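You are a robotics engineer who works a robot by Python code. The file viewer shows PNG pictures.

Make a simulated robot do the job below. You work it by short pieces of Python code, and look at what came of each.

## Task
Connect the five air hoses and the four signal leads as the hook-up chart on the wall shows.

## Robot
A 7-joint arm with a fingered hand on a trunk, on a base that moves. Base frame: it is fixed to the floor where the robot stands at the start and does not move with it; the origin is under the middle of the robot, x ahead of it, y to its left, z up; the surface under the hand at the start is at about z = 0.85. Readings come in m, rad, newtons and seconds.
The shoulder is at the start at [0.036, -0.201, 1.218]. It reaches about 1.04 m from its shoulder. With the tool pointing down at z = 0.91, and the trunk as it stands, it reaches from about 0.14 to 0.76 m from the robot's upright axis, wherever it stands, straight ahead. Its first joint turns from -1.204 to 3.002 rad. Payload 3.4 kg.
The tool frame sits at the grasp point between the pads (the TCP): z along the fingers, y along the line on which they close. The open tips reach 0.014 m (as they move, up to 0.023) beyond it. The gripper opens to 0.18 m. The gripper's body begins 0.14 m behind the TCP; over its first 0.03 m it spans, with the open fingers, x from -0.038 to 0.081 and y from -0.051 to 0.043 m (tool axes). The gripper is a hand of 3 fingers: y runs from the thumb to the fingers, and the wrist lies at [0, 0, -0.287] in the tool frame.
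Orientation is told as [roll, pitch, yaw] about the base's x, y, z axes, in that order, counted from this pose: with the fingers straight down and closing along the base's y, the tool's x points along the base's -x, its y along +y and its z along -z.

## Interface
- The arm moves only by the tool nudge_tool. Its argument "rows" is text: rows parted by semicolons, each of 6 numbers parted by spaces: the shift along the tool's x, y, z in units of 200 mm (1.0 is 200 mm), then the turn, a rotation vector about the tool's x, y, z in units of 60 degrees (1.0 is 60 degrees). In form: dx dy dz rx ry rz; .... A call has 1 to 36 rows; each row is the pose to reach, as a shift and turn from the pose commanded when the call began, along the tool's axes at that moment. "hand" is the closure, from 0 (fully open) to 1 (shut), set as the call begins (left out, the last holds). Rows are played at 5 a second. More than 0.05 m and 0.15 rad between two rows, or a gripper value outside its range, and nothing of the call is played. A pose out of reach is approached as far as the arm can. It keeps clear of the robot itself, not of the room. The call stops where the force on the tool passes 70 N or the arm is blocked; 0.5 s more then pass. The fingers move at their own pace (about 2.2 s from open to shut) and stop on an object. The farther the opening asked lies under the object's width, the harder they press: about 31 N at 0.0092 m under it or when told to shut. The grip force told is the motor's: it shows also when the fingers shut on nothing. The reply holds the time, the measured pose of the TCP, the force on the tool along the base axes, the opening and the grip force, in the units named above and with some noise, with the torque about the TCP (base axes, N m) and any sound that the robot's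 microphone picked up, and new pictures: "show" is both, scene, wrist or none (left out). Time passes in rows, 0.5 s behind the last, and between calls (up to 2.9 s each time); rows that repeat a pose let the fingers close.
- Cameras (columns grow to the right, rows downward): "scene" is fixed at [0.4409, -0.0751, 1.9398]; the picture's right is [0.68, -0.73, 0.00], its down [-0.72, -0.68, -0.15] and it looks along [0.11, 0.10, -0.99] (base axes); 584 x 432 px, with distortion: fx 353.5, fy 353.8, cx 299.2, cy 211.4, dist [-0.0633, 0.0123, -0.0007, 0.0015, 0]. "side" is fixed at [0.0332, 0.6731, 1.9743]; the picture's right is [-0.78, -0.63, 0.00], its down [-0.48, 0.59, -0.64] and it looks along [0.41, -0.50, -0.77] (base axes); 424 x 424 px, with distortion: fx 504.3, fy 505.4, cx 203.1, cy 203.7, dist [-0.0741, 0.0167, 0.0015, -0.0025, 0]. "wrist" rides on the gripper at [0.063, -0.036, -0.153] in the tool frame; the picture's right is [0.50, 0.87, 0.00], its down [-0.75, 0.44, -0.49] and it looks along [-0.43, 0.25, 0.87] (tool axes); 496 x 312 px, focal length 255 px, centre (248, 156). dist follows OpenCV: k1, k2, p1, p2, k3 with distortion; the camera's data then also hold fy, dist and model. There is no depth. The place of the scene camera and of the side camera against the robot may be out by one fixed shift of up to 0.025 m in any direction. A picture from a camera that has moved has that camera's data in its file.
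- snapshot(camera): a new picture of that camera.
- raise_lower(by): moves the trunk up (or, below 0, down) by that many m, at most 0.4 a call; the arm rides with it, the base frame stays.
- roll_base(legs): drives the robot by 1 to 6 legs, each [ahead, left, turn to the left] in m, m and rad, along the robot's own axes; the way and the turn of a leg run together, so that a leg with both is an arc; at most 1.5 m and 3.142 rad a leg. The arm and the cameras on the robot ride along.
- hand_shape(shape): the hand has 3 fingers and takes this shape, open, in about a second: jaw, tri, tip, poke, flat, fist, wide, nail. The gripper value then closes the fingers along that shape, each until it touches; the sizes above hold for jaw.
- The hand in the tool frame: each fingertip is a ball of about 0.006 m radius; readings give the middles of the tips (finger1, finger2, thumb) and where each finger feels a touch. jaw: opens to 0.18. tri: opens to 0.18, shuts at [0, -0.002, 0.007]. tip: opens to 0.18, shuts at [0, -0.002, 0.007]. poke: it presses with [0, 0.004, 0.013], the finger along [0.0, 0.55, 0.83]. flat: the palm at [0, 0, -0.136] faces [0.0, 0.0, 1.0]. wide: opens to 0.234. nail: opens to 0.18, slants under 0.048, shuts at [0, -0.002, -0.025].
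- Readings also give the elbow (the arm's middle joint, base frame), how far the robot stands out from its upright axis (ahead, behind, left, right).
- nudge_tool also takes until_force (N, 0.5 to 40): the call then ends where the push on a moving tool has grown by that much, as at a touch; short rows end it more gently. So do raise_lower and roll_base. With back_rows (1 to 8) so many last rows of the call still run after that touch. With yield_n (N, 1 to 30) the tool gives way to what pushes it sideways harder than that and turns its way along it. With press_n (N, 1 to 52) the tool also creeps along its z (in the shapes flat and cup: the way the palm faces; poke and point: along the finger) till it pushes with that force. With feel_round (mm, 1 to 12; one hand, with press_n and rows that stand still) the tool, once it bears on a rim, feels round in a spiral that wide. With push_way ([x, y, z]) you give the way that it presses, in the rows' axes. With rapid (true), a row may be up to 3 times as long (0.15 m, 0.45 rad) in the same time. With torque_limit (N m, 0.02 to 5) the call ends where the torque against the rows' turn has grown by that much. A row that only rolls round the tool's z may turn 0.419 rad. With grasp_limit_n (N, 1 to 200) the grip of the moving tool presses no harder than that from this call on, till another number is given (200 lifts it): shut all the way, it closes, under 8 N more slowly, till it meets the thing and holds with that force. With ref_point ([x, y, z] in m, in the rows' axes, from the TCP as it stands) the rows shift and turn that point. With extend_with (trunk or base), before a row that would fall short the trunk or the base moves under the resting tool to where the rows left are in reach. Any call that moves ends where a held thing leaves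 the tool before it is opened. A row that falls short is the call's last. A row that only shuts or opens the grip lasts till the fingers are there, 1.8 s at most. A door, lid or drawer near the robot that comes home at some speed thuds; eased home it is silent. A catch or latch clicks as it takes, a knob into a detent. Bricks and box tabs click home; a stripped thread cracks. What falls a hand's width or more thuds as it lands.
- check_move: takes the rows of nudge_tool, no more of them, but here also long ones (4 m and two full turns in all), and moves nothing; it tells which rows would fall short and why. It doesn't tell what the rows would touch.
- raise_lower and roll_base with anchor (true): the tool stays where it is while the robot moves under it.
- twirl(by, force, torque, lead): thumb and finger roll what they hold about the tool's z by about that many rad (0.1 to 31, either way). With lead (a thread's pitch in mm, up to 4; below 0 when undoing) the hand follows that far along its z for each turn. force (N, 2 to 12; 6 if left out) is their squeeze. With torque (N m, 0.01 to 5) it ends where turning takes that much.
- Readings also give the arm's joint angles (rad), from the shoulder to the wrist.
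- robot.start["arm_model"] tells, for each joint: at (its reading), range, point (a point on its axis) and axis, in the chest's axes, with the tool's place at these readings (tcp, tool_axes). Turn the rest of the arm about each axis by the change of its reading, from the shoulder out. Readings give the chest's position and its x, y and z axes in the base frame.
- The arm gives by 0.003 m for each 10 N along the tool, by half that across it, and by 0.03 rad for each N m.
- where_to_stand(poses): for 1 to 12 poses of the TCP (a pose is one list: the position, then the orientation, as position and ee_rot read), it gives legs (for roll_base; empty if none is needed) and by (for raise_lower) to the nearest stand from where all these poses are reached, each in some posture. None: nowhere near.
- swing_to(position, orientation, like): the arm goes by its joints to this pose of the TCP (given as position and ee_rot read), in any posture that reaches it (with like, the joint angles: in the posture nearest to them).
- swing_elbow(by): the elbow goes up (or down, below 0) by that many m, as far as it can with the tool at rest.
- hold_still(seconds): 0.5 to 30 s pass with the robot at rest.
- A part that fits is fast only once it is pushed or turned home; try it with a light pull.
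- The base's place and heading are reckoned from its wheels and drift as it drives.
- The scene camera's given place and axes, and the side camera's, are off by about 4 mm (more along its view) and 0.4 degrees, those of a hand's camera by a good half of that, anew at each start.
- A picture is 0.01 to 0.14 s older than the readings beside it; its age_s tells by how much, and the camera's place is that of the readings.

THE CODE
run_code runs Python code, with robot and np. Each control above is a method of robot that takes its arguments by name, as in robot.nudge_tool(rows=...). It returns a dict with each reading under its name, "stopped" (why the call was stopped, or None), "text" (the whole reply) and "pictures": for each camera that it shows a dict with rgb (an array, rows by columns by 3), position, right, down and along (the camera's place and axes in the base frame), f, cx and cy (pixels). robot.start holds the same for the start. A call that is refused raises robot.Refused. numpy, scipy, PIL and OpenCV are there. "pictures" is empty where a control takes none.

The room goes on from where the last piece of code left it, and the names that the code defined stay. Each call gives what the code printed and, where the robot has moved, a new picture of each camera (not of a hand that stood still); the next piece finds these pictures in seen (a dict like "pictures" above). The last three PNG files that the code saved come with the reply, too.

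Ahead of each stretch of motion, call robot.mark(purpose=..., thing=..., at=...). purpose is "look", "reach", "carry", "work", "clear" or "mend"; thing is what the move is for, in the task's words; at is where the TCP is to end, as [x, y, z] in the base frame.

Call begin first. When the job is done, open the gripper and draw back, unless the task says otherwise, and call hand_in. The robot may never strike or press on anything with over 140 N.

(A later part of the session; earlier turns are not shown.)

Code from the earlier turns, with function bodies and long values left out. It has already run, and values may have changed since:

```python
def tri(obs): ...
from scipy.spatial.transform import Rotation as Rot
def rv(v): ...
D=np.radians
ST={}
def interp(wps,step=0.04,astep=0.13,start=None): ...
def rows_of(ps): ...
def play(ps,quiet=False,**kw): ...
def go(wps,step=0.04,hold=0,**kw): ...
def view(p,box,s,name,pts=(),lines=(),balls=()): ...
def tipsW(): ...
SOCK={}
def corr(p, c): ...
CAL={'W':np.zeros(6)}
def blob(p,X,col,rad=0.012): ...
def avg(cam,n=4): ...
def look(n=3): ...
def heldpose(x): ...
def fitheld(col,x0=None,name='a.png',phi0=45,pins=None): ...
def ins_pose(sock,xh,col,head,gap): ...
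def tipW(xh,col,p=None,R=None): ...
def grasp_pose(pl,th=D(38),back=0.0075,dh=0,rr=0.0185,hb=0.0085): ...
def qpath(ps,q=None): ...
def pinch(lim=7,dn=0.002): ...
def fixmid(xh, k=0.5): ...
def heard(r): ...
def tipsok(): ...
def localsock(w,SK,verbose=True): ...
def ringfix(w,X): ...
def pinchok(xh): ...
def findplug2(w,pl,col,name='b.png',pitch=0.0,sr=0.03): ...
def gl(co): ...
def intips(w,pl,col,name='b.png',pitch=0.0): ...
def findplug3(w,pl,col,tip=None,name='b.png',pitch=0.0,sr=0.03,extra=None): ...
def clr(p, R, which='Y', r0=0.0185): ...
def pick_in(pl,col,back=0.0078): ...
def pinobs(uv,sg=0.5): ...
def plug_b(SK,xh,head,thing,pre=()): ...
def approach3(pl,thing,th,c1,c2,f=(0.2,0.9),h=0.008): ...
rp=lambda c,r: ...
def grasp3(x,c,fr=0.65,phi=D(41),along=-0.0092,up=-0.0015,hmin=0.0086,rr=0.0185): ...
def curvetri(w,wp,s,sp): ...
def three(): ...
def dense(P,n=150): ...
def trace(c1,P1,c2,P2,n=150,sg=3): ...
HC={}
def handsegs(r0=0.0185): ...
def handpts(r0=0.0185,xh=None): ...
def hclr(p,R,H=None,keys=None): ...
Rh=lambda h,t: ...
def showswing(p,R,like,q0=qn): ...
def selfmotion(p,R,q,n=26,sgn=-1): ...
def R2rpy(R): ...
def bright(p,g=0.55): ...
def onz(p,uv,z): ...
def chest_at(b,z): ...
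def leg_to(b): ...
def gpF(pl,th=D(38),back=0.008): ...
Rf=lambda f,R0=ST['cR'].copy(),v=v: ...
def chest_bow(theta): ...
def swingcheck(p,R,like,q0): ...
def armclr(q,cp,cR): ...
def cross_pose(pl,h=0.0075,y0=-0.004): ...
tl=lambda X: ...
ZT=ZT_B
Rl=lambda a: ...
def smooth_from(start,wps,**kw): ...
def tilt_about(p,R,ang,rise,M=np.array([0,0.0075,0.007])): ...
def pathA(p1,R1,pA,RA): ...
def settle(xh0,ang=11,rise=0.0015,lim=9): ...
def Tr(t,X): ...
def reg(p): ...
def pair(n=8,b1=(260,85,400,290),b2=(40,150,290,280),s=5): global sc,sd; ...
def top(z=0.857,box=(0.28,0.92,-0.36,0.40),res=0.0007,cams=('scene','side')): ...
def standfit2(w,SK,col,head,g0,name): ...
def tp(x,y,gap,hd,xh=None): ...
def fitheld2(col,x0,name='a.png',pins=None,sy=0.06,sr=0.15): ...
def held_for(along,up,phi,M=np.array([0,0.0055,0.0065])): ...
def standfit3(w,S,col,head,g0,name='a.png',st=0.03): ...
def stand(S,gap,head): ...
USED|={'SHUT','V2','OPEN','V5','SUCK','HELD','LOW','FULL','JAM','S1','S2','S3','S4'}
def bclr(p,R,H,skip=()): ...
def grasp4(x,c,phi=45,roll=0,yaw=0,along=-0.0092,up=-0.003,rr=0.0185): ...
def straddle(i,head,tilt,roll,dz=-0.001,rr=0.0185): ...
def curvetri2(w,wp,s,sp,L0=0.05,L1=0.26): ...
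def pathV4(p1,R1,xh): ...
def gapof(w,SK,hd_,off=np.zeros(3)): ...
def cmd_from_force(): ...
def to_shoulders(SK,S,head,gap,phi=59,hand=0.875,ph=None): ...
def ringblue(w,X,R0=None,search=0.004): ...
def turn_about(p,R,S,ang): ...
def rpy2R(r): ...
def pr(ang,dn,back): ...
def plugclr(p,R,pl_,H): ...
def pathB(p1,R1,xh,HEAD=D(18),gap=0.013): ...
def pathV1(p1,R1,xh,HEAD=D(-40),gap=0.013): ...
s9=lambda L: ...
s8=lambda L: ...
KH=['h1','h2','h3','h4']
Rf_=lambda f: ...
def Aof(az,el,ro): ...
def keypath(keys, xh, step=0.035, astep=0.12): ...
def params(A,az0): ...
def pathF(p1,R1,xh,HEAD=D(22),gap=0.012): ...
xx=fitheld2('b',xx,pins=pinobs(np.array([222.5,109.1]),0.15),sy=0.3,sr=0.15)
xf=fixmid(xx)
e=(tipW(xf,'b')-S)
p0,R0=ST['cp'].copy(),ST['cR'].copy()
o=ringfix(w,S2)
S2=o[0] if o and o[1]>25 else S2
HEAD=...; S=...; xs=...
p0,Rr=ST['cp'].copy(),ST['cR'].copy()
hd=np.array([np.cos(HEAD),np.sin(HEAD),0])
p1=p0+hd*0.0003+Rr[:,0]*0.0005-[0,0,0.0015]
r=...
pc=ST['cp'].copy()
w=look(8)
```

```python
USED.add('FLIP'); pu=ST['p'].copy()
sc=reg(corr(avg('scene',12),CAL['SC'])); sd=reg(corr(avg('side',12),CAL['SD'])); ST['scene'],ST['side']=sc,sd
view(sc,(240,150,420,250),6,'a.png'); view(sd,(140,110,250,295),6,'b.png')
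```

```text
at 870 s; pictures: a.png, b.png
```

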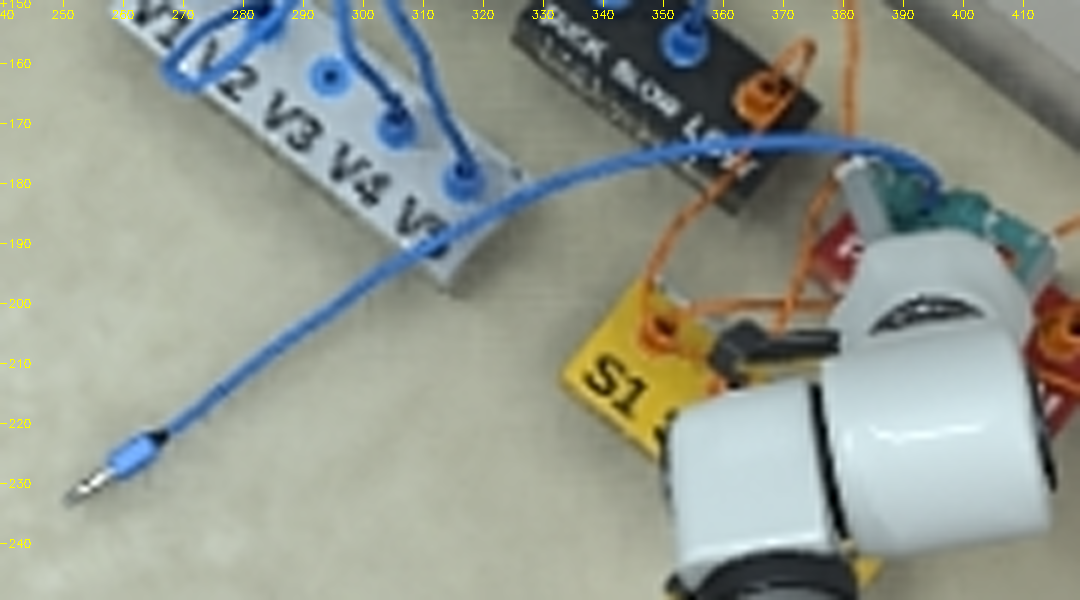

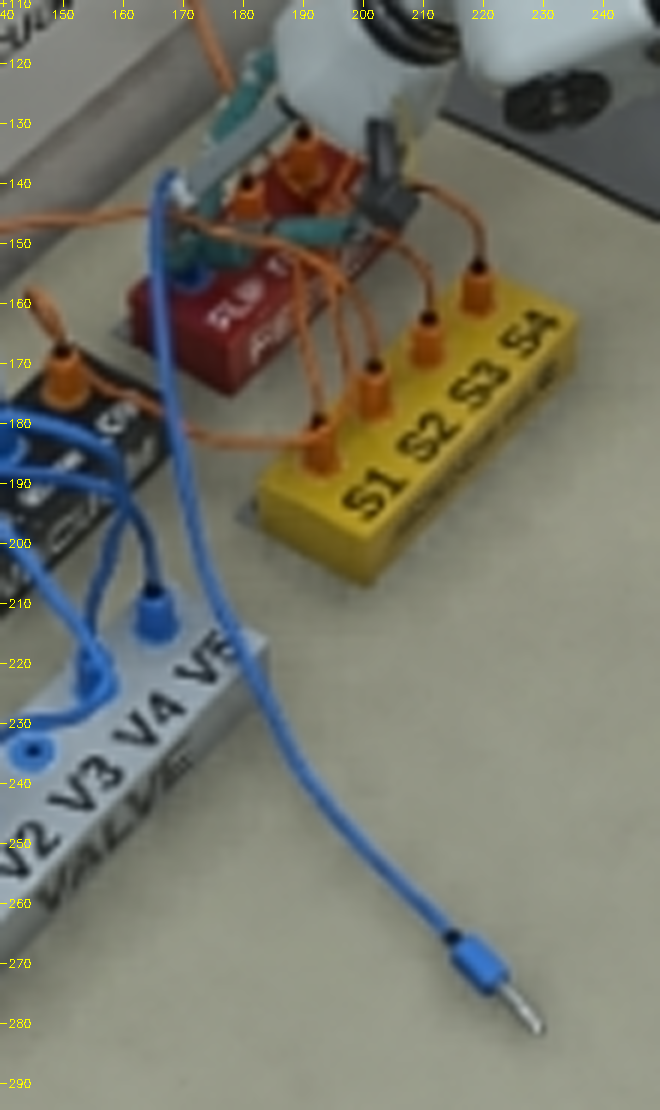

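```python
s6a=lambda L:[(240+x/6-0.5,150+y/6-0.5) for x,y in L]; s6b=lambda L:[(140+x/6-0.5,110+y/6-0.5) for x,y in L]
h5=trace(sc,s6a([(925,168),(890,152),(840,144),(770,141),(690,148),(600,168),(520,197),(440,240),(360,290),(280,345),(220,392),(165,433)]),sd,s6b([(172,185),(163,180),(158,220),(158,300),(170,410),(190,520),(220,620),(262,700),(310,790),(370,860),(450,935)])); print(h5[::7].round(3).tolist())
HC['h5']=np.vstack([np.linspace(SOCK['FLIP']+[0,0,0.035],h5[0],8),h5])
Xc=tri([(sc,np.array(s6a([(158,438)])[0])),(sd,np.array(s6b([(453,938)])[0]))])[0]; Xt=tri([(sc,np.array(s6a([(73,498)])[0])),(sd,np.array(s6b([(538,1027)])[0]))])[0]
a=(Xt-Xc)/np.linalg.norm(Xt-Xc); cL=Xc+a*0.017; hL=np.arctan2(a[1],a[0]); print(cL,np.degrees(hL),np.degrees(np.arcsin(-a[2])))
pl=np.r_[cL[:2]+0.008*a[:2],hL]; gp,gR=grasp_pose(pl,D(38),0.008); hvp=gp-gR[:,2]*0.02+[0,0,0.02]
Rr=ST['cR'].copy(); hd=np.array([np.cos(HEAD),np.sin(HEAD),0])
psA=[(pu+[0.001,0,-0.003],Rr),(pu+[0.0,0,0.003],Rr),(pu-hd*0.006+[0,0,0.009],Rr),(pu-hd*0.018+[0,-0.002,0.018],Rr),(pu-hd*0.034+[0,-0.006,0.034],Rr)]
v=Rot.from_matrix(Rr.T@gR).as_rotvec(); Rf_=lambda f:Rr@rv(v*f)
psB=smooth_from(psA[-1],[(pu-hd*0.07+[0,-0.02,0.09],Rr),(np.array([0.64,-0.21,1.02]),Rr),(np.array([0.54,-0.16,0.98]),Rf_(0.2)),(np.array([0.45,-0.02,0.96]),Rf_(0.7)),(hvp+[-0.02,0.0,0.05],gR),(hvp,gR)],step=0.035)
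H=handpts(0.0185); Q=qpath(psA+psB)
for (p,R),(q,e,m,el) in zip(psA+psB,Q):
    print(p.round(3),{k:v for k,v in hclr(p,R,H).items() if v[0]<15},bclr(p,R,H),q.round(2),round(e,4))
print({k:v for k,v in hclr(gp,gR,H).items() if v[0]<45},{k:v for k,v in hclr(*tilt_about(gp,gR,D(11),0.0015),H).items() if v[0]<45})
ST['cp']=pc.copy(); print(robot.check_move(rows=rows_of(psA+psB))['text'][:200])
```

```text
len 0.439  ray miss mean 0.5 max 2.4 mm
[[0.81, -0.098, 0.972], [0.791, -0.074, 0.99], [0.768, -0.05, 1.0], [0.745, -0.025, 0.992], [0.724, -0.004, 0.975], [0.7, 0.015, 0.957], [0.679, 0.03, 0.934], [0.657, 0.042, 0.909], [0.629, 0.053, 0.892], [0.599, 0.062, 0.877], [0.568, 0.071, 0.862], [0.534, 0.078, 0.856], [0.5, 0.083, 0.857]]
[0.45749046 0.09031769 0.8571899 ] 169.49057114564442 4.133583910515884
[ 0.807 -0.121  0.921] {'o4': (-7, 'f1p'), 'o3': (-2, 'thm'), 'o2': (6, 'thm'), 'o1': (-2, 'thp'), 'h5': (-5, 'f1p')} {'R': (4, 'thb'), 'FLIP': (1, 'f2d'), 'FULL': (9, 'f2b')} [ 1.25  1.15 -1.75  1.55  1.11 -0.6   0.59] 0.0
[ 0.806 -0.121  0.927] {'o4': (-5, 'f1p'), 'o3': (1, 'thm'), 'o2': (2, 'thm'), 'o1': (-2, 'thp'), 'h5': (-5, 'f1m')} {'R': (10, 'thb'), 'FLIP': (2, 'f2d'), 'FULL': (12, 'f2b')} [ 1.23  1.16 -1.7   1.56  1.11 -0.63  0.57] 0.0
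[ 0.8   -0.123  0.933] {'o4': (-3, 'f1p'), 'o3': (2, 'thm'), 'o2': (1, 'thm'), 'o1': (-2, 'thp'), 'h5': (-1, 'f1m')} {'R': (16, 'thb'), 'FLIP': (7, 'f2d'), 'FULL': (13, 'f2b')} [ 1.2   1.18 -1.66  1.59  1.1  -0.65  0.57] 0.0
[ 0.789 -0.129  0.942] {'o4': (-1, 'f1p'), 'o3': (3, 'thb'), 'o2': (-1, 'thd'), 'o1': (-3, 'thm'), 'h5': (7, 'f1b')} {} [ 1.19  1.22 -1.63  1.65  1.08 -0.67  0.58] 0.0
[ 0.774 -0.138  0.958] {'o4': (-6, 'f1m'), 'o3': (4, 'thb'), 'o2': (-8, 'thb'), 'o1': (-4, 'thm')} {} [ 1.18  1.28 -1.6   1.71  1.09 -0.69  0.57] 0.0
[ 0.764 -0.145  0.971] {'o4': (2, 'f1m'), 'o3': (12, 'thb'), 'o2': (9, 'thb'), 'o1': (-3, 'thb')} {} [ 1.18  1.32 -1.58  1.76  1.09 -0.72  0.56] 0.0
[ 0.737 -0.158  0.988] {'o4': (14, 'f1b'), 'o1': (10, 'thb')} {} [ 1.18  1.4  -1.56  1.85  1.1  -0.74  0.57] 0.0
[ 0.705 -0.166  0.997] {} {} [ 1.17  1.48 -1.54  1.95  1.11 -0.78  0.59] 0.0
[ 0.67  -0.166  1.   ] {} {} [ 1.15  1.53 -1.53  2.04  1.12 -0.83  0.62] 0.0
[ 0.636 -0.16   0.998] {} {} [ 1.15  1.56 -1.52  2.11  1.14 -0.9   0.67] 0.0
[ 0.605 -0.146  0.994] {} {} [ 1.14  1.56 -1.51  2.17  1.17 -1.    0.74] 0.0
[ 0.575 -0.128  0.989] {} {} [ 1.14  1.53 -1.49  2.21  1.23 -1.1   0.81] 0.0
[ 0.549 -0.106  0.983] {} {} [ 1.15  1.48 -1.47  2.23  1.3  -1.2   0.89] 0.0
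[ 0.527 -0.082  0.977] {} {} [ 1.16  1.41 -1.46  2.23  1.38 -1.3   0.97] 0.0
[ 0.507 -0.056  0.97 ] {} {} [ 1.17  1.33 -1.47  2.2   1.46 -1.37  1.05] 0.0
[ 0.491 -0.03   0.964] {} {} [ 1.2   1.25 -1.49  2.15  1.55 -1.43  1.12] 0.0
[ 0.478 -0.002  0.958] {} {} [ 1.23  1.16 -1.53  2.08  1.65 -1.46  1.18] 0.0
[0.468 0.026 0.95 ] {} {} [ 1.26  1.07 -1.57  1.99  1.76 -1.47  1.22] 0.0
[0.462 0.055 0.94 ] {} {} [ 1.28  0.96 -1.62  1.88  1.86 -1.48  1.24] 0.0
[0.463 0.083 0.921] {} {} [ 1.27  0.85 -1.65  1.72  1.95 -1.48  1.23] 0.0
[0.469 0.088 0.906] {'h3': (13, 'wrist')} {} [ 1.26  0.81 -1.67  1.65  1.97 -1.47  1.19] 0.0
{'h1': (42, 'cam'), 'h2': (35, 'wrist'), 'h3': (-1, 'wrist'), 'h5': (17, 'f1b')} {'h1': (19, 'cam'), 'h2': (-2, 'wrist'), 'h3': (-5, 'wrist'), 'h4': (28, 'wrist'), 'h5': (18, 'f1b')}
every row is in reach
fingertips at the last pose, as now bent (base frame): [[0.47, 0.096, 0.9], [0.467, 0.08, 0.898], [0.466, 0.089, 0.907]]
at 870 s; pictures: scene, wrist, side
```

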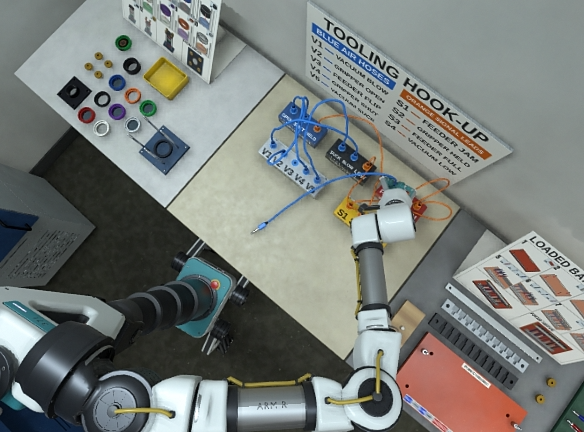

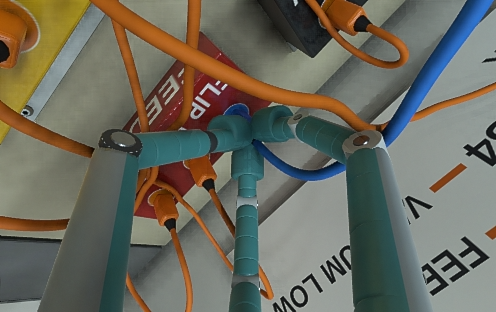

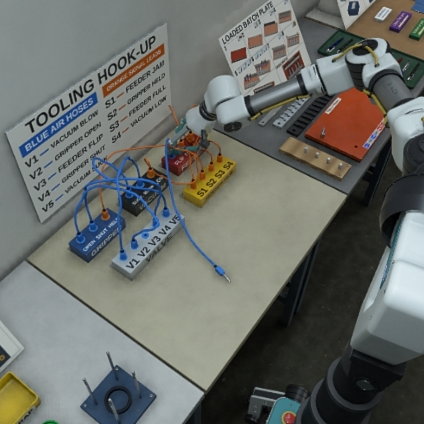

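```python
gp,gR=grasp_pose(pl,D(35),0.008,dh=D(-10)); hvp=gp-gR[:,2]*0.015+[0,0,0.024]
psA=[(pu+[0.001,0,-0.003],Rr),(pu+[0.0,0,0.004],Rr),(pu-hd*0.006+[0,0,0.012],Rr),(pu-hd*0.016+[0,-0.002,0.026],Rr),(pu-hd*0.029+[0,-0.006,0.046],Rr)]
v=Rot.from_matrix(Rr.T@gR).as_rotvec(); Rf_=lambda f:Rr@rv(v*f)
psB=smooth_from(psA[-1],[(pu-hd*0.065+[0,-0.02,0.10],Rr),(np.array([0.64,-0.21,1.02]),Rr),(np.array([0.54,-0.16,0.98]),Rf_(0.2)),(np.array([0.45,-0.02,0.96]),Rf_(0.7)),(hvp+[-0.02,0.0,0.05],gR),(hvp,gR)],step=0.035)
print(hclr(hvp,gR,H,KH+['h5']))
ST['cp']=pc.copy(); ST['cR']=Rr.copy(); t=robot.check_move(rows=rows_of(psA+psB))['text']; print(t[:100])
if t.startswith('every row'):
    robot.mark(purpose="clear",thing="air hose plug in FEEDER FLIP",at=psB[1][0].tolist())
    r=play(psA+psB[:2],hand=0.87,grasp_limit_n=12); print(heard(r)); w=look(3); view(w,(0,0,496,312),2,'a.png')
```

```text
{'h1': (57, 'cam'), 'h2': (79, 'palm'), 'h3': (44, 'wrist'), 'h4': (105, 'wrist'), 'h5': (31, 'f1b')}
every row is in reach
fingertips at the last pose, as now bent (base frame): [[0.467, 0.095, 0.9], [
t 872.3 stop None p [0.7446, -0.1542, 0.9958] rpy [0.532, 0.001, -1.227] F [-0.2, 0.8, 0.6] T [-0.01, 0.04, 0.02] w 0.0226 gf 0.0
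   tips [[0.0165, 0.0091, 0.0072], [-0.0161, 0.0089, 0.0071], [0.0003, -0.0184, 0.0074]] q [1.435, 1.398, -1.806, 1.885, 1.11, -0.759, 0.606]
   > joints allow a turn about the tool's z of: [2.443, -3.665]
   > stops so far: 1, the hardest at 72 N
[]
at 872 s; pictures: scene, wrist, side, a.png
```

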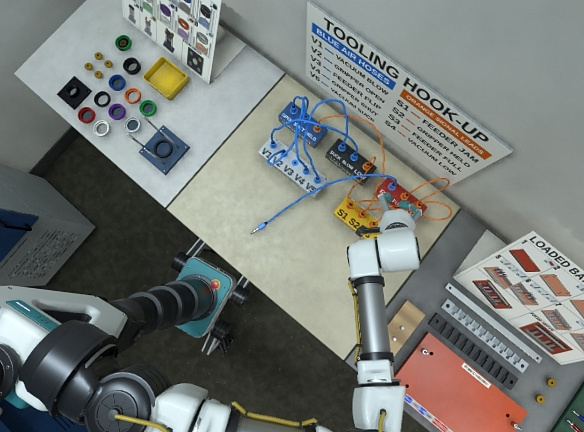

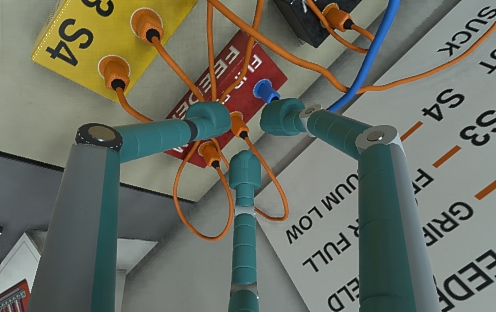

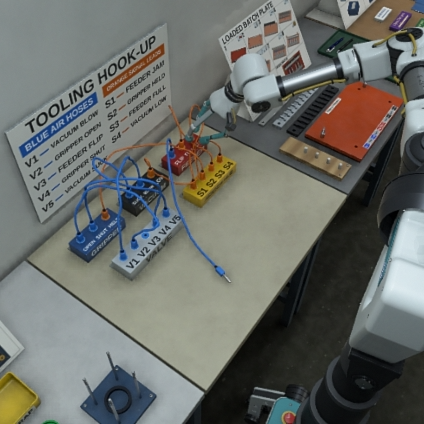

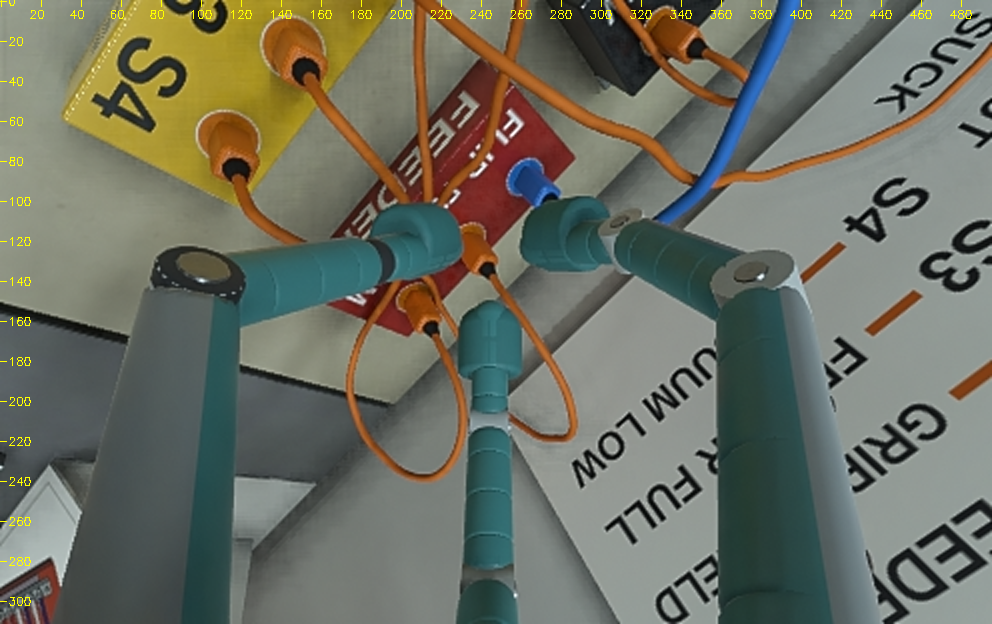

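```python
w=look(12); gapof(w,'FLIP',30)
robot.mark(purpose="reach",thing="air hose from FEEDER FLIP: free plug",at=gp.tolist())
ps=interp([(p,R) for p,R in psB[2:]],step=0.045,astep=0.14)
r=play(ps+[ps[-1]]); w=look(8); view(w,(170,50,330,200),7,'a.png')
X0=blob(w,np.r_[cL[:2],ZT+0.007],'b'); print(X0); x5,c5,A5=findplug2(w,np.r_[cL[:2],hL],'b',pitch=D(2),sr=0.3)
```

```text
FLIP [2.15 0.39 0.  ] 93  gap mm 0.2 head/tilt [38.7  0.   0. ] rms 1.36 tips [[-93.5, -31.0, 64.3], [-93.4, -0.3, 75.2], [-79.3, -23.5, 91.8]]
t 876.2 stop None p [0.462, 0.0875, 0.9058] rpy [-0.614, -0.005, -1.93] F [-1.2, -0.1, -1.2] T [0.01, 0.0, 0.01] w 0.0226 gf 0.1
   tips [[0.0165, 0.0091, 0.0072], [-0.0161, 0.0089, 0.0071], [0.0003, -0.0184, 0.0074]] q [1.337, 0.904, -1.77, 1.812, 1.962, -1.3, 1.388]
   > joints allow a turn about the tool's z of: [1.92, -4.363]
   > stops so far: 1, the hardest at 72 N
None
plug [0.456  0.0927 0.8584] deg [168.4   3.4  -3. ] n 95 rms 0.2
at 876 s; pictures: scene, wrist, side, a.png, b.png
```

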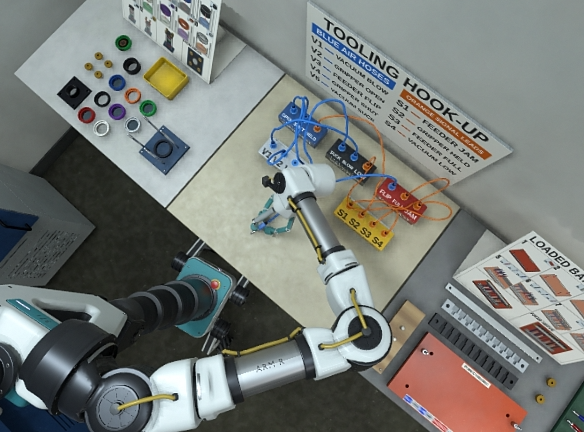

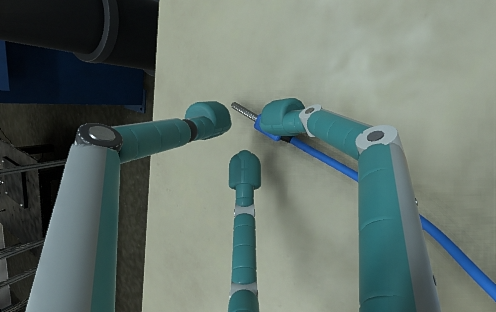

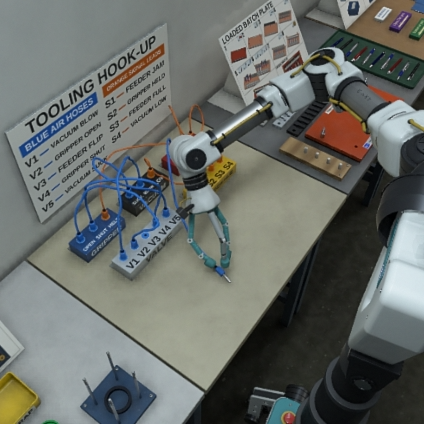

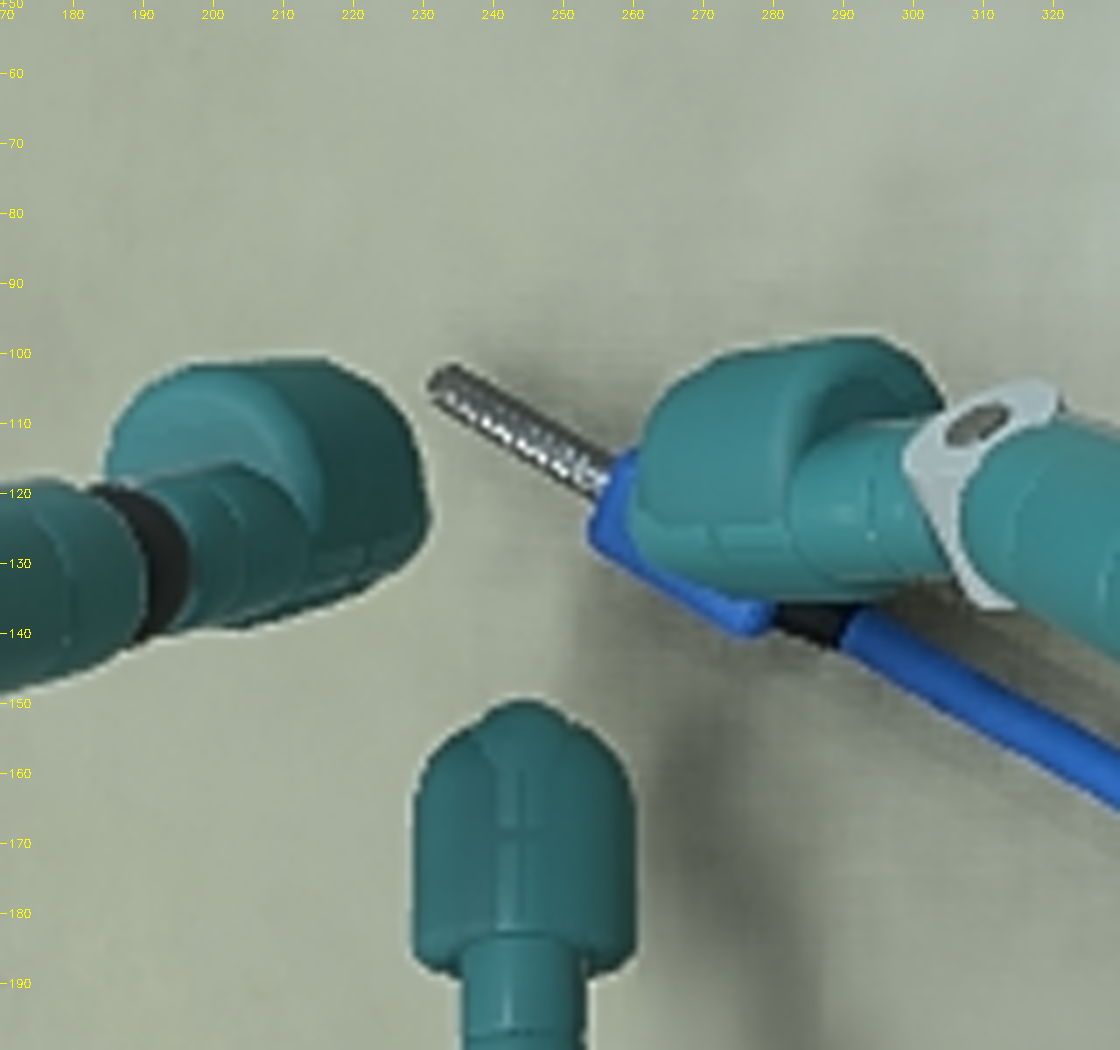

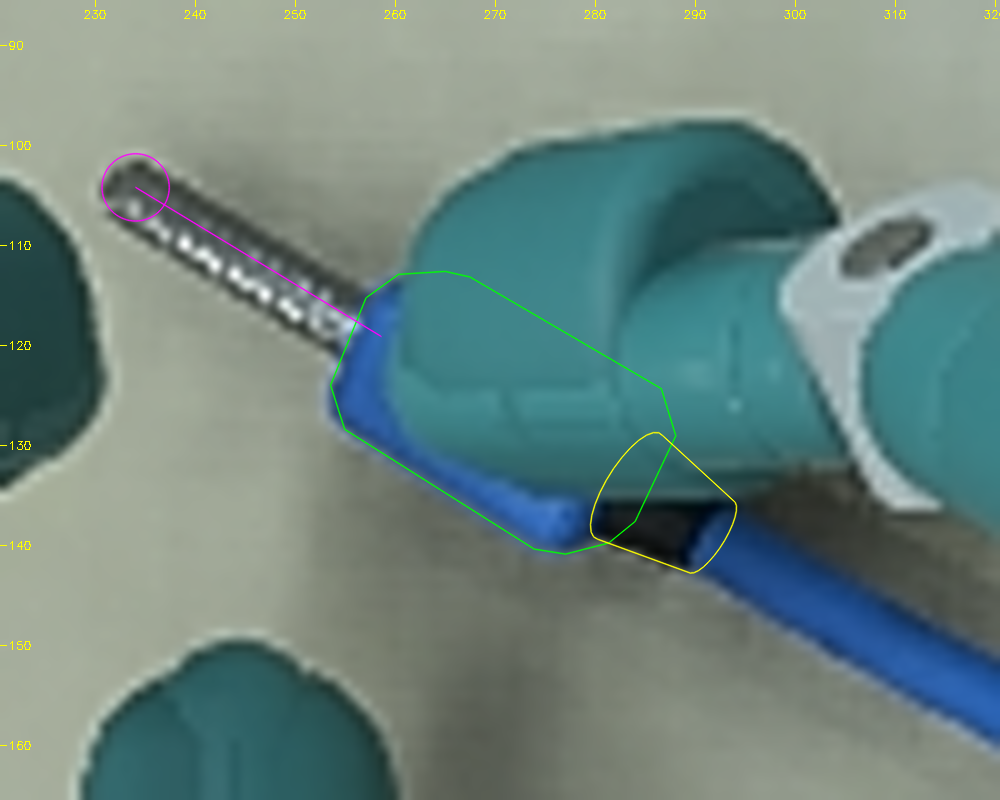

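```python
sc=reg(corr(avg('scene',12),CAL['SC'])); sd=reg(corr(avg('side',12),CAL['SD'])); ST['scene'],ST['side']=sc,sd
H=handpts(0.0185); X=ST['p']+H[0][:,:3]@ST['R'].T; m=np.isin(H[1],['palm','wrist'])
balls=[(x,r_) for x,r_ in zip(X[m][::5],H[0][m][::5,3])]
view(sc,(235,90,375,250),6,'a.png',balls=balls,pts=np.vstack([HC[k][::4] for k in KH])); view(sd,(70,120,250,290),6,'b.png',balls=balls,pts=np.vstack([HC[k][::4] for k in KH]))
pl=np.r_[c5[:2],x5[2]]
for dh in (0,-4,-8):
    gp,gR=grasp_pose(pl,D(38),0.008,dh=D(dh)); print(dh,hclr(gp,gR,H,KH+['h5']))
    for yw in (0,-10,-18):
        p1,R1=tilt_about(gp,gR,D(11),0.0015); p1,R1=turn_about(p1,R1,gp,D(yw)); print('   ',yw,hclr(p1,R1,H,KH+['h5']))
```

```text
0 {'h1': (35, 'cam'), 'h2': (33, 'wrist'), 'h3': (-1, 'wrist'), 'h4': (60, 'wrist'), 'h5': (13, 'f2b')}
    0 {'h1': (16, 'cam'), 'h2': (-1, 'wrist'), 'h3': (-1, 'wrist'), 'h4': (26, 'wrist'), 'h5': (13, 'f2b')}
    -10 {'h1': (29, 'cam'), 'h2': (28, 'wrist'), 'h3': (31, 'wrist'), 'h4': (63, 'wrist'), 'h5': (12, 'f1b')}
    -18 {'h1': (43, 'cam'), 'h2': (52, 'palm'), 'h3': (49, 'cam'), 'h4': (95, 'wrist'), 'h5': (9, 'f1b')}
-4 {'h1': (35, 'cam'), 'h2': (40, 'wrist'), 'h3': (10, 'wrist'), 'h4': (70, 'wrist'), 'h5': (14, 'f1b')}
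    0 {'h1': (20, 'cam'), 'h2': (10, 'wrist'), 'h3': (12, 'wrist'), 'h4': (40, 'wrist'), 'h5': (14, 'f1b')}
    -10 {'h1': (36, 'cam'), 'h2': (40, 'wrist'), 'h3': (44, 'wrist'), 'h4': (79, 'wrist'), 'h5': (11, 'f1b')}
    -18 {'h1': (51, 'cam'), 'h2': (62, 'palm'), 'h3': (49, 'cam'), 'h4': (111, 'wrist'), 'h5': (8, 'f1b')}
-8 {'h1': (36, 'cam'), 'h2': (48, 'wrist'), 'h3': (21, 'wrist'), 'h4': (82, 'wrist'), 'h5': (12, 'f1b')}
    0 {'h1': (26, 'cam'), 'h2': (22, 'wrist'), 'h3': (24, 'wrist'), 'h4': (55, 'wrist'), 'h5': (13, 'f1b')}
    -10 {'h1': (43, 'cam'), 'h2': (52, 'palm'), 'h3': (49, 'cam'), 'h4': (95, 'wrist'), 'h5': (9, 'f1b')}
    -18 {'h1': (59, 'cam'), 'h2': (66, 'cam'), 'h3': (51, 'cam'), 'h4': (128, 'wrist'), 'h5': (6, 'f1b')}
at 876 s; pictures: a.png, b.png
```

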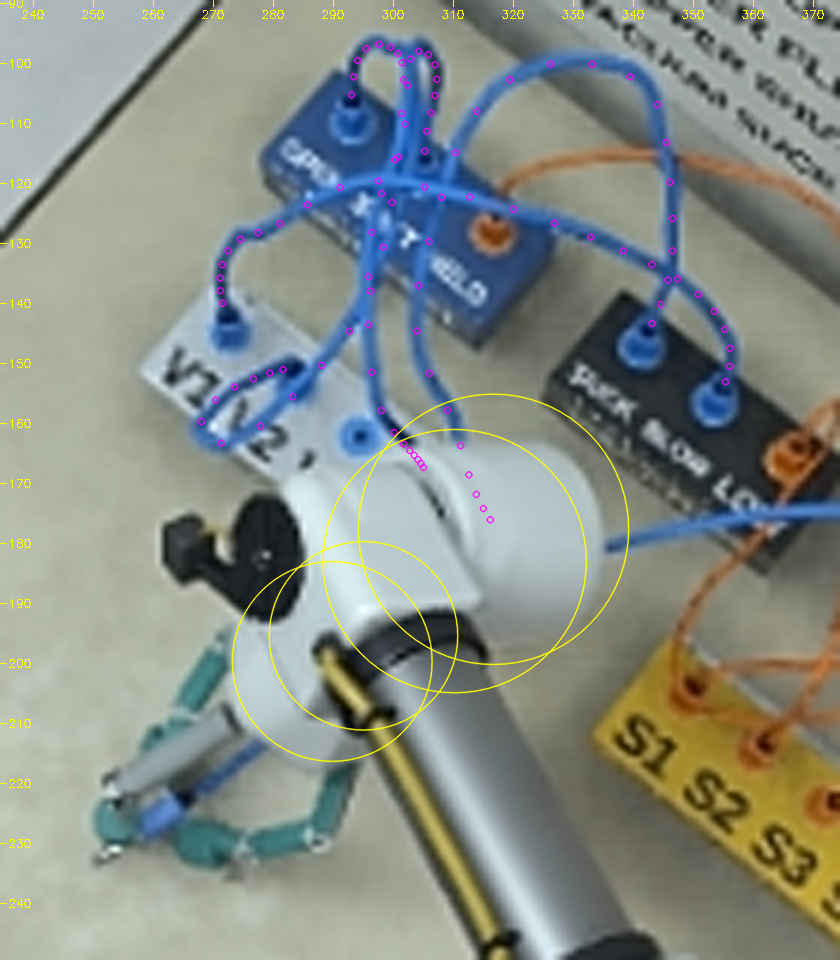

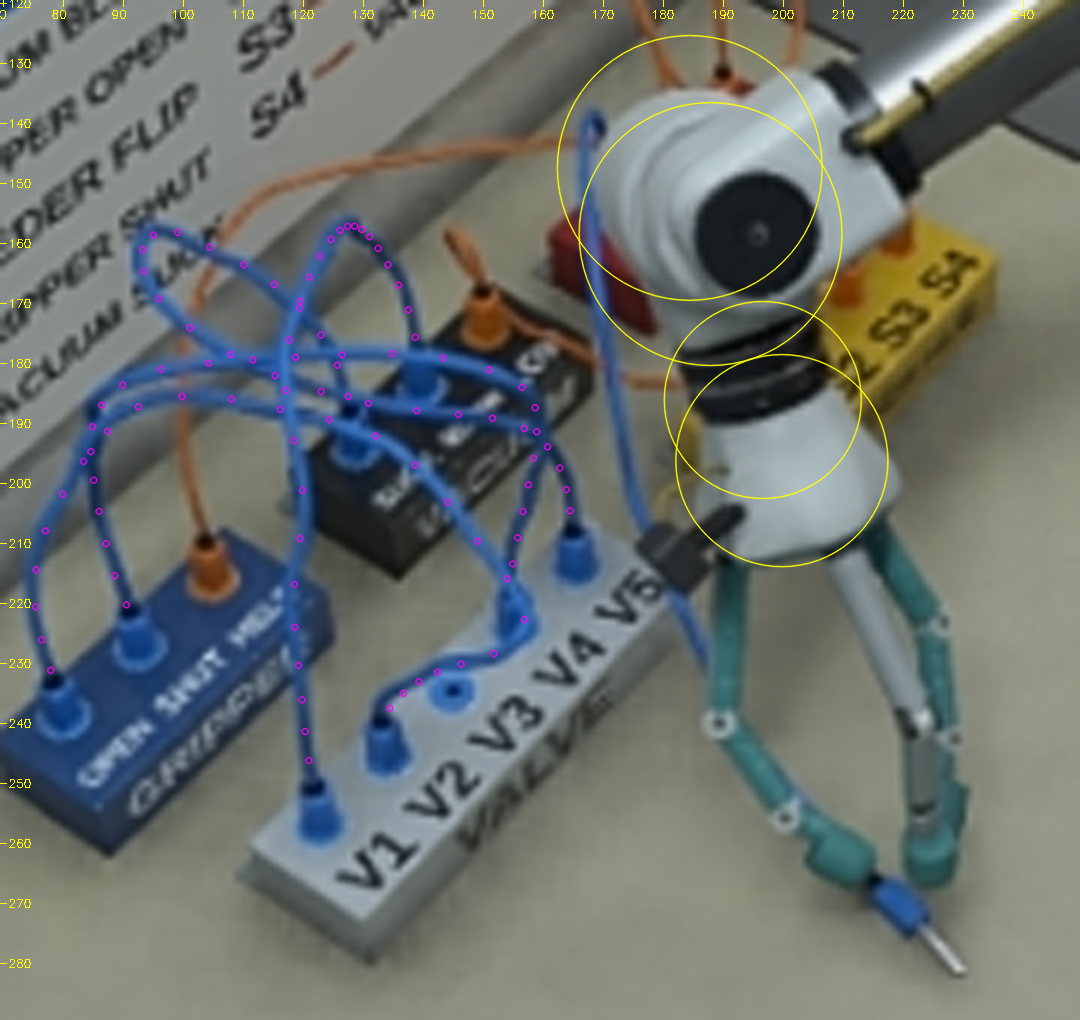

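```python
def path3(p1,R1,xh,HEAD=D(10),gap=0.009):
    c,A=heldpose(xh); ce=SOCK['V3']+[0.001,0.001,0.043+gap]; c1=p1+R1@c; a1=params(R1@A,0)
    return keypath([np.r_[c1,a1],np.r_[c1+[0.004,-0.003,0.035],a1[0],D(12),0],np.r_[0.495,0.078,0.935,D(-8),D(50),0],np.r_[0.555,0.084,0.945,D(9),D(88),0],np.r_[0.615,0.108,ce[2]+0.001,D(15),D(90),0],np.r_[0.648,0.135,ce[2],D(12),D(90),0],np.r_[ce,HEAD,D(90),0]],xh,step=0.018)
gp,gR=grasp_pose(pl,D(38),0.008,dh=D(-3)); p1,R1=turn_about(*tilt_about(gp,gR,D(11),0.0015),gp,D(-4)); xe=held_for(-0.0075,0.0015,51); ps=path3(p1,R1,xe); Q=qpath(ps); Hh=handpts(0.012,xe); c,A=heldpose(xe)
for (p,R),(q,e,m,el) in zip(ps,Q):
    Pw=p+Hh[0][:,:3]@R.T
    print(p.round(3),'hose',(-R@A[:,0]).round(2),'low',round((Pw[:,2]-Hh[0][:,3]).min()-ZT,3),q.round(2),round(e,4),{k:v for k,v in hclr(p,R,Hh,KH).items() if v[0]<15},bclr(p,R,Hh))
pe,Re=ins_pose(SOCK['V3']+[0.001,0.001,0],xe,'b',D(10),0.009); print(ps[-1][0]-pe,np.abs(ps[-1][1]-Re).max())
print(robot.check_move(rows=rows_of([(gp,gR),(p1,R1)]+ps))['text'][:200])
```

```text
[0.465 0.09  0.881] hose [ 0.95 -0.32  0.07] low 0.009 [ 1.21  0.78 -1.69  1.48  2.13 -1.46  1.13] 0.0 {} {}
[0.466 0.089 0.898] hose [ 0.94 -0.32  0.15] low 0.026 [ 1.24  0.84 -1.67  1.62  2.06 -1.43  1.23] 0.0 {} {}
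[0.469 0.087 0.913] hose [ 0.92 -0.3   0.26] low 0.037 [ 1.28  0.9  -1.67  1.77  1.96 -1.38  1.34] 0.0 {} {}
[0.472 0.085 0.924] hose [ 0.89 -0.28  0.37] low 0.042 [ 1.31  0.94 -1.68  1.89  1.84 -1.36  1.43] 0.0 {} {}
[0.476 0.083 0.932] hose [ 0.85 -0.24  0.47] low 0.045 [ 1.33  0.96 -1.69  2.    1.72 -1.35  1.51] 0.0 {} {}
[0.48  0.081 0.938] hose [ 0.8  -0.19  0.56] low 0.048 [ 1.35  0.98 -1.7   2.09  1.6  -1.35  1.58] 0.0 {} {}
[0.485 0.079 0.943] hose [ 0.74 -0.15  0.65] low 0.049 [ 1.35  0.99 -1.71  2.18  1.46 -1.36  1.64] 0.0 {} {}
[0.491 0.079 0.947] hose [ 0.67 -0.11  0.73] low 0.049 [ 1.34  1.01 -1.72  2.25  1.32 -1.37  1.69] 0.0 {} {}
[0.496 0.078 0.949] hose [ 0.59 -0.07  0.8 ] low 0.049 [ 1.32  1.01 -1.73  2.32  1.17 -1.4   1.73] 0.0 {} {}
[0.501 0.079 0.951] hose [ 0.51 -0.04  0.86] low 0.048 [ 1.28  1.02 -1.74  2.38  1.   -1.42  1.77] 0.0 {} {}
[0.507 0.079 0.952] hose [ 0.41 -0.02  0.91] low 0.048 [ 1.22  1.03 -1.75  2.42  0.83 -1.45  1.79] 0.0 {} {}
[0.513 0.079 0.953] hose [0.31 0.   0.95] low 0.048 [ 1.14  1.04 -1.74  2.45  0.64 -1.48  1.78] 0.0 {} {}
[0.521 0.08  0.954] hose [0.21 0.01 0.98] low 0.048 [ 1.04  1.05 -1.73  2.47  0.45 -1.49  1.76] 0.0 {} {}
[0.531 0.081 0.954] hose [0.11 0.01 0.99] low 0.049 [ 0.94  1.07 -1.71  2.46  0.26 -1.46  1.72] 0.0 {} {}
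[0.548 0.083 0.954] hose [0.04 0.01 1.  ] low 0.049 [ 0.89  1.09 -1.68  2.42  0.15 -1.38  1.66] 0.0 {} {}
[0.564 0.087 0.954] hose [0.02 0.   1.  ] low 0.049 [ 0.87  1.09 -1.64  2.38  0.15 -1.32  1.61] 0.0 {} {}
[0.581 0.094 0.953] hose [0.01 0.   1.  ] low 0.048 [ 0.87  1.08 -1.62  2.34  0.16 -1.27  1.56] 0.0 {} {}
[0.596 0.101 0.952] hose [0. 0. 1.] low 0.047 [ 0.87  1.06 -1.59  2.3   0.18 -1.24  1.52] 0.0 {} {'V': (16, 'pin')}
[0.611 0.11  0.951] hose [0. 0. 1.] low 0.046 [ 0.88  1.03 -1.57  2.26  0.21 -1.24  1.5 ] 0.0 {'h1': (7, 'f1m')} {'V': (8, 'pin')}
[0.625 0.121 0.951] hose [0. 0. 1.] low 0.046 [ 0.89  0.98 -1.55  2.22  0.23 -1.26  1.5 ] 0.0 {'h1': (-9, 'f1p'), 'h3': (11, 'f2b')} {'V': (7, 'pin')}
[0.638 0.132 0.95 ] hose [0. 0. 1.] low 0.046 [ 0.9   0.93 -1.53  2.17  0.26 -1.28  1.5 ] 0.0 {'h1': (3, 'f1p'), 'h3': (1, 'f2b')} {'V': (7, 'pin')}
[0.652 0.143 0.95 ] hose [0. 0. 1.] low 0.046 [ 0.91  0.89 -1.52  2.13  0.28 -1.3   1.5 ] 0.0 {'h1': (10, 'f1m'), 'h3': (-6, 'f2m')} {'V': (7, 'pin')}
[0.659 0.148 0.95 ] hose [0. 0. 1.] low 0.046 [ 0.91  0.86 -1.51  2.1   0.29 -1.31  1.5 ] 0.0 {'h1': (13, 'f1b'), 'h2': (12, 'f2m'), 'h3': (-8, 'f2m')} {'V': (7, 'pin')}
[0.00000000e+00 0.00000000e+00 1.11022302e-16] 3.0531133177191805e-16
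every row is in reach
fingertips at the last pose, as now bent (base frame): [[0.669, 0.164, 0.951], [0.675, 0.132, 0.951], [0.651, 0.145, 0.934]]
at 876 s; pictures: scene, wrist, side
```

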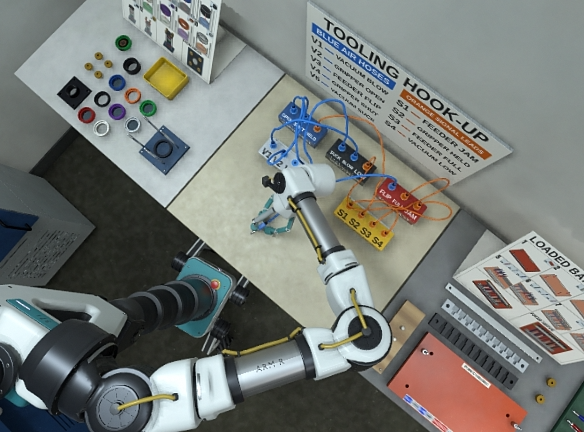

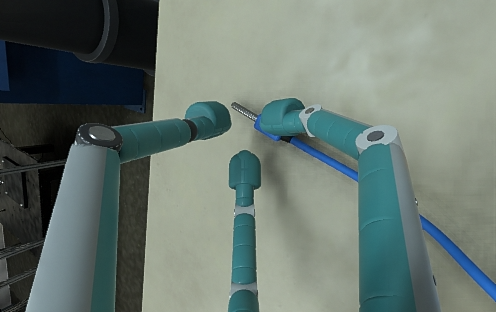

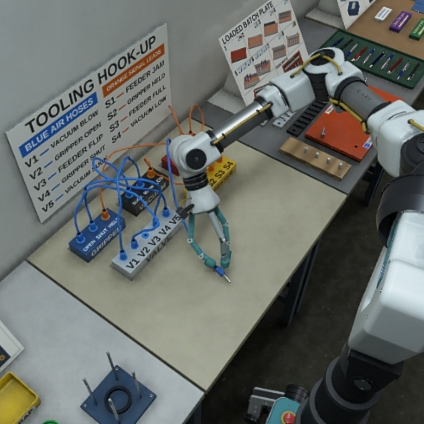

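```python
gp,gR=grasp_pose(pl,D(38),0.0082,dh=D(-3))
robot.mark(purpose="reach",thing="air hose from FEEDER FLIP: free plug",at=gp.tolist())
r=play(interp([(gp-gR[:,2]*0.010+[0,0,0.004],gR,0.012),(gp+[0,0,0.002],gR,0.005),(gp-[0,0,0.004],gR,0.003)],astep=0.07))
w=look(); print('tips h',[round(float(t[2]-ZT)*1e3,1) for t in tipsW()]); pl,T=intips(w,pl,'b'); xh0=None
if tipsok() and -0.0122<T[:2,0].mean()<-0.0085 and abs(T[:2,1].mean())<0.003:
    w=pinch(); xh0=fitheld('b',phi0=41); c,A=heldpose(xh0); T=(np.array(ST['r']['fingertips'])-c)@A
    if pinchok(xh0) and T[:2,0].mean()<-0.0045:
        robot.mark(purpose='carry',thing='air hose from FEEDER FLIP: plug to V3',at=pe.tolist())
        xh1=settle(xh0)
    else: print('POOR PINCH')
else: print('NOT PINCHED')
```

```text
t 878.2 stop None p [0.4653, 0.0914, 0.8694] rpy [-0.667, 0.005, -1.831] F [1.1, 0.6, 2.0] T [0.03, -0.03, -0.01] w 0.0226 gf 0.0
   tips [[0.0165, 0.0091, 0.0072], [-0.0161, 0.0089, 0.0071], [0.0003, -0.0184, 0.0074]] q [1.264, 0.798, -1.775, 1.639, 1.984, -1.337, 1.211]
   > touch: [[0.013, 0.0123, 0.0145], [-0.0139, 0.0118, 0.0141], -]
   > joints allow a turn about the tool's z of: [2.094, -4.189]
   > stops so far: 1, the hardest at 72 N
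tips h [8.6, 8.6, 25.3]
plug [0.4546 0.0922 0.8576] deg [168.4   0.    0.3] n 155 rms 0.24
tips in plug frame [[-13.4, -17.3, 1.6], [-11.4, 15.2, 1.5], [9.2, -2.2, 18.3]]
NOT PINCHED
at 878 s; pictures: scene, wrist, side, b.png
```

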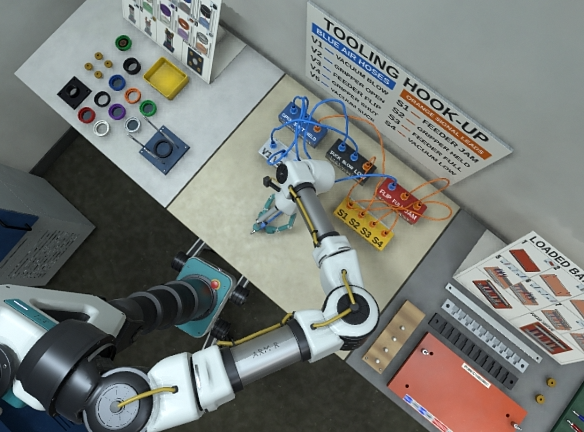

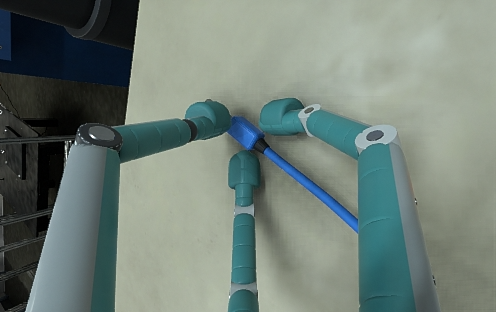

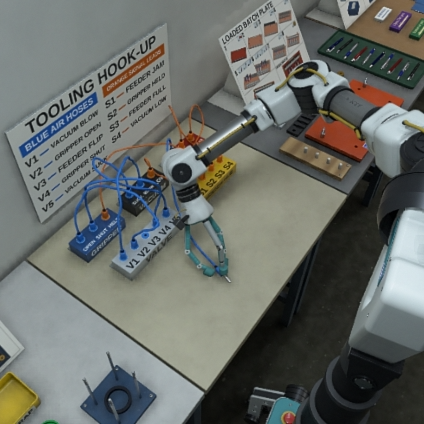

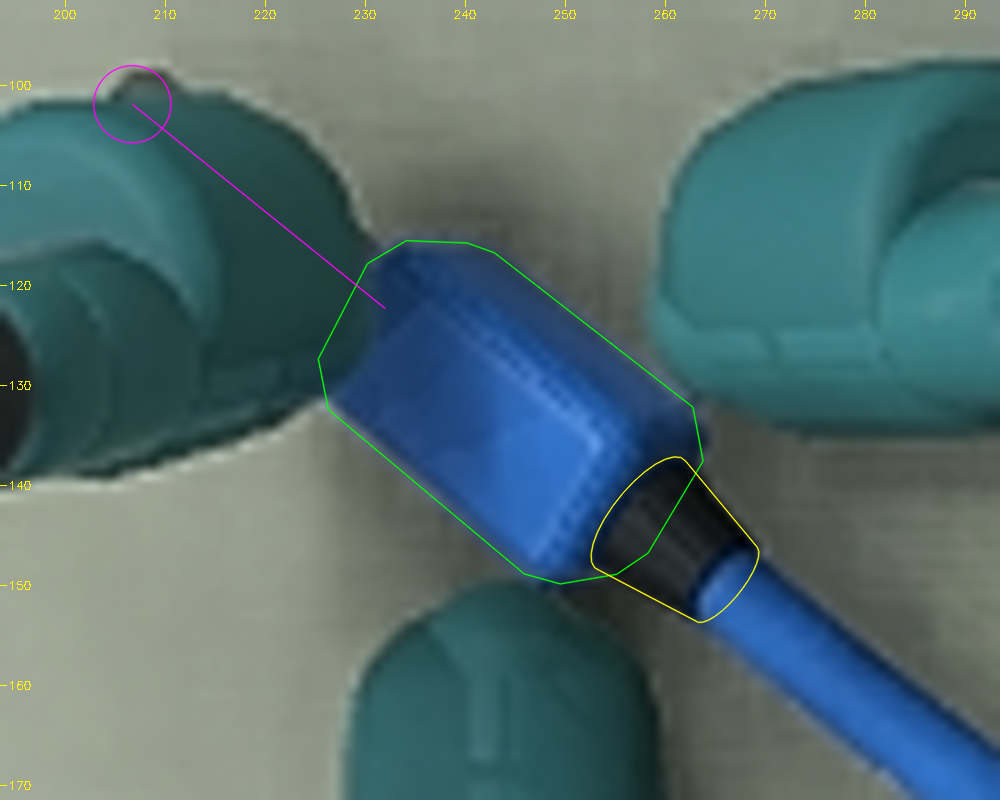

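```python
a5=np.array([np.cos(pl[2]),np.sin(pl[2]),0]); n5=np.array([-a5[1],a5[0],0]); p0,Rr=ST['cp'].copy(),ST['cR'].copy()
r=play([(p0+a5*0.0011+n5*0.0007-[0,0,0.0017],Rr)],quiet=True); print(r['force'])
w=pinch(); xh0=fitheld('b',phi0=41); c,A=heldpose(xh0); T=(np.array(ST['r']['fingertips'])-c)@A
if pinchok(xh0) and T[:2,0].mean()<-0.0045:
    robot.mark(purpose='carry',thing='air hose from FEEDER FLIP: plug to V3',at=pe.tolist())
    xh1=settle(xh0)
else: print('POOR PINCH')
```

```text
[0.8, 0.4, 7.1]
t 880.0 stop None p [0.4633, 0.0897, 0.867] rpy [-0.67, 0.005, -1.828] F [-0.3, 0.0, 7.5] T [0.02, 0.09, 0.02] w 0.014 gf 5.5
   tips [[0.012, 0.0054, 0.0068], [-0.0109, 0.0054, 0.0073], [0.0003, -0.0121, 0.0071]] q [1.257, 0.798, -1.775, 1.634, 1.984, -1.335, 1.206]
   > mean force: [1.05, -0.2, 7.7]
   > touch: [[0.0078, 0.0053, 0.0066], [-0.0072, 0.0051, 0.007], [0.0002, -0.0131, 0.0141]]
   > joints allow a turn about the tool's z of: [2.094, -4.189]
   > stops so far: 1, the hardest at 72 N
tips h [8.2, 7.7, 18.7]
held: phi 41.8 yaw 4.4 roll 1.0 sd [1.2 0.4 1.3] tips in plug frame mm [[-8.0, -11.4, 0.0], [-5.9, 11.4, -0.7], [6.1, -0.6, 11.3]] n 59 22 rms 0.99
t 881.3 stop None p [0.4652, 0.0894, 0.8652] rpy [-0.86, 0.005, -1.827] F [-0.6, 0.4, 3.5] T [0.02, 0.01, 0.0] w 0.0129 gf 9.1
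   tips [[0.0109, 0.0036, 0.0061], [-0.0109, 0.0053, 0.006], [0.0006, -0.0087, 0.0058]] q [1.192, 0.702, -1.719, 1.367, 2.149, -1.506, 1.037]
   > touch: [[0.0076, 0.0039, 0.0064], [-0.0065, 0.0039, 0.0065], [-0.0002, -0.0056, 0.0094]]
   > joints allow a turn about the tool's z of: [2.269, -4.189]
   > stops so far: 1, the hardest at 72 N
held: phi 40.4 yaw 1.5 roll -0.1 sd [2.2 1.  0.8] tips in plug frame mm [[-8.5, -10.9, 1.2], [-9.3, 10.9, 0.2], [0.9, -0.9, 9.4]] n 37 19 rms 1.06
[[ 0.0109  0.0036  0.0061]
 [-0.0109  0.0053  0.006 ]
 [ 0.0006 -0.0087  0.0058]] tips h [7.9, 6.6, 17.4]
at 881 s; pictures: scene, wrist, side, a.png, c.png
```

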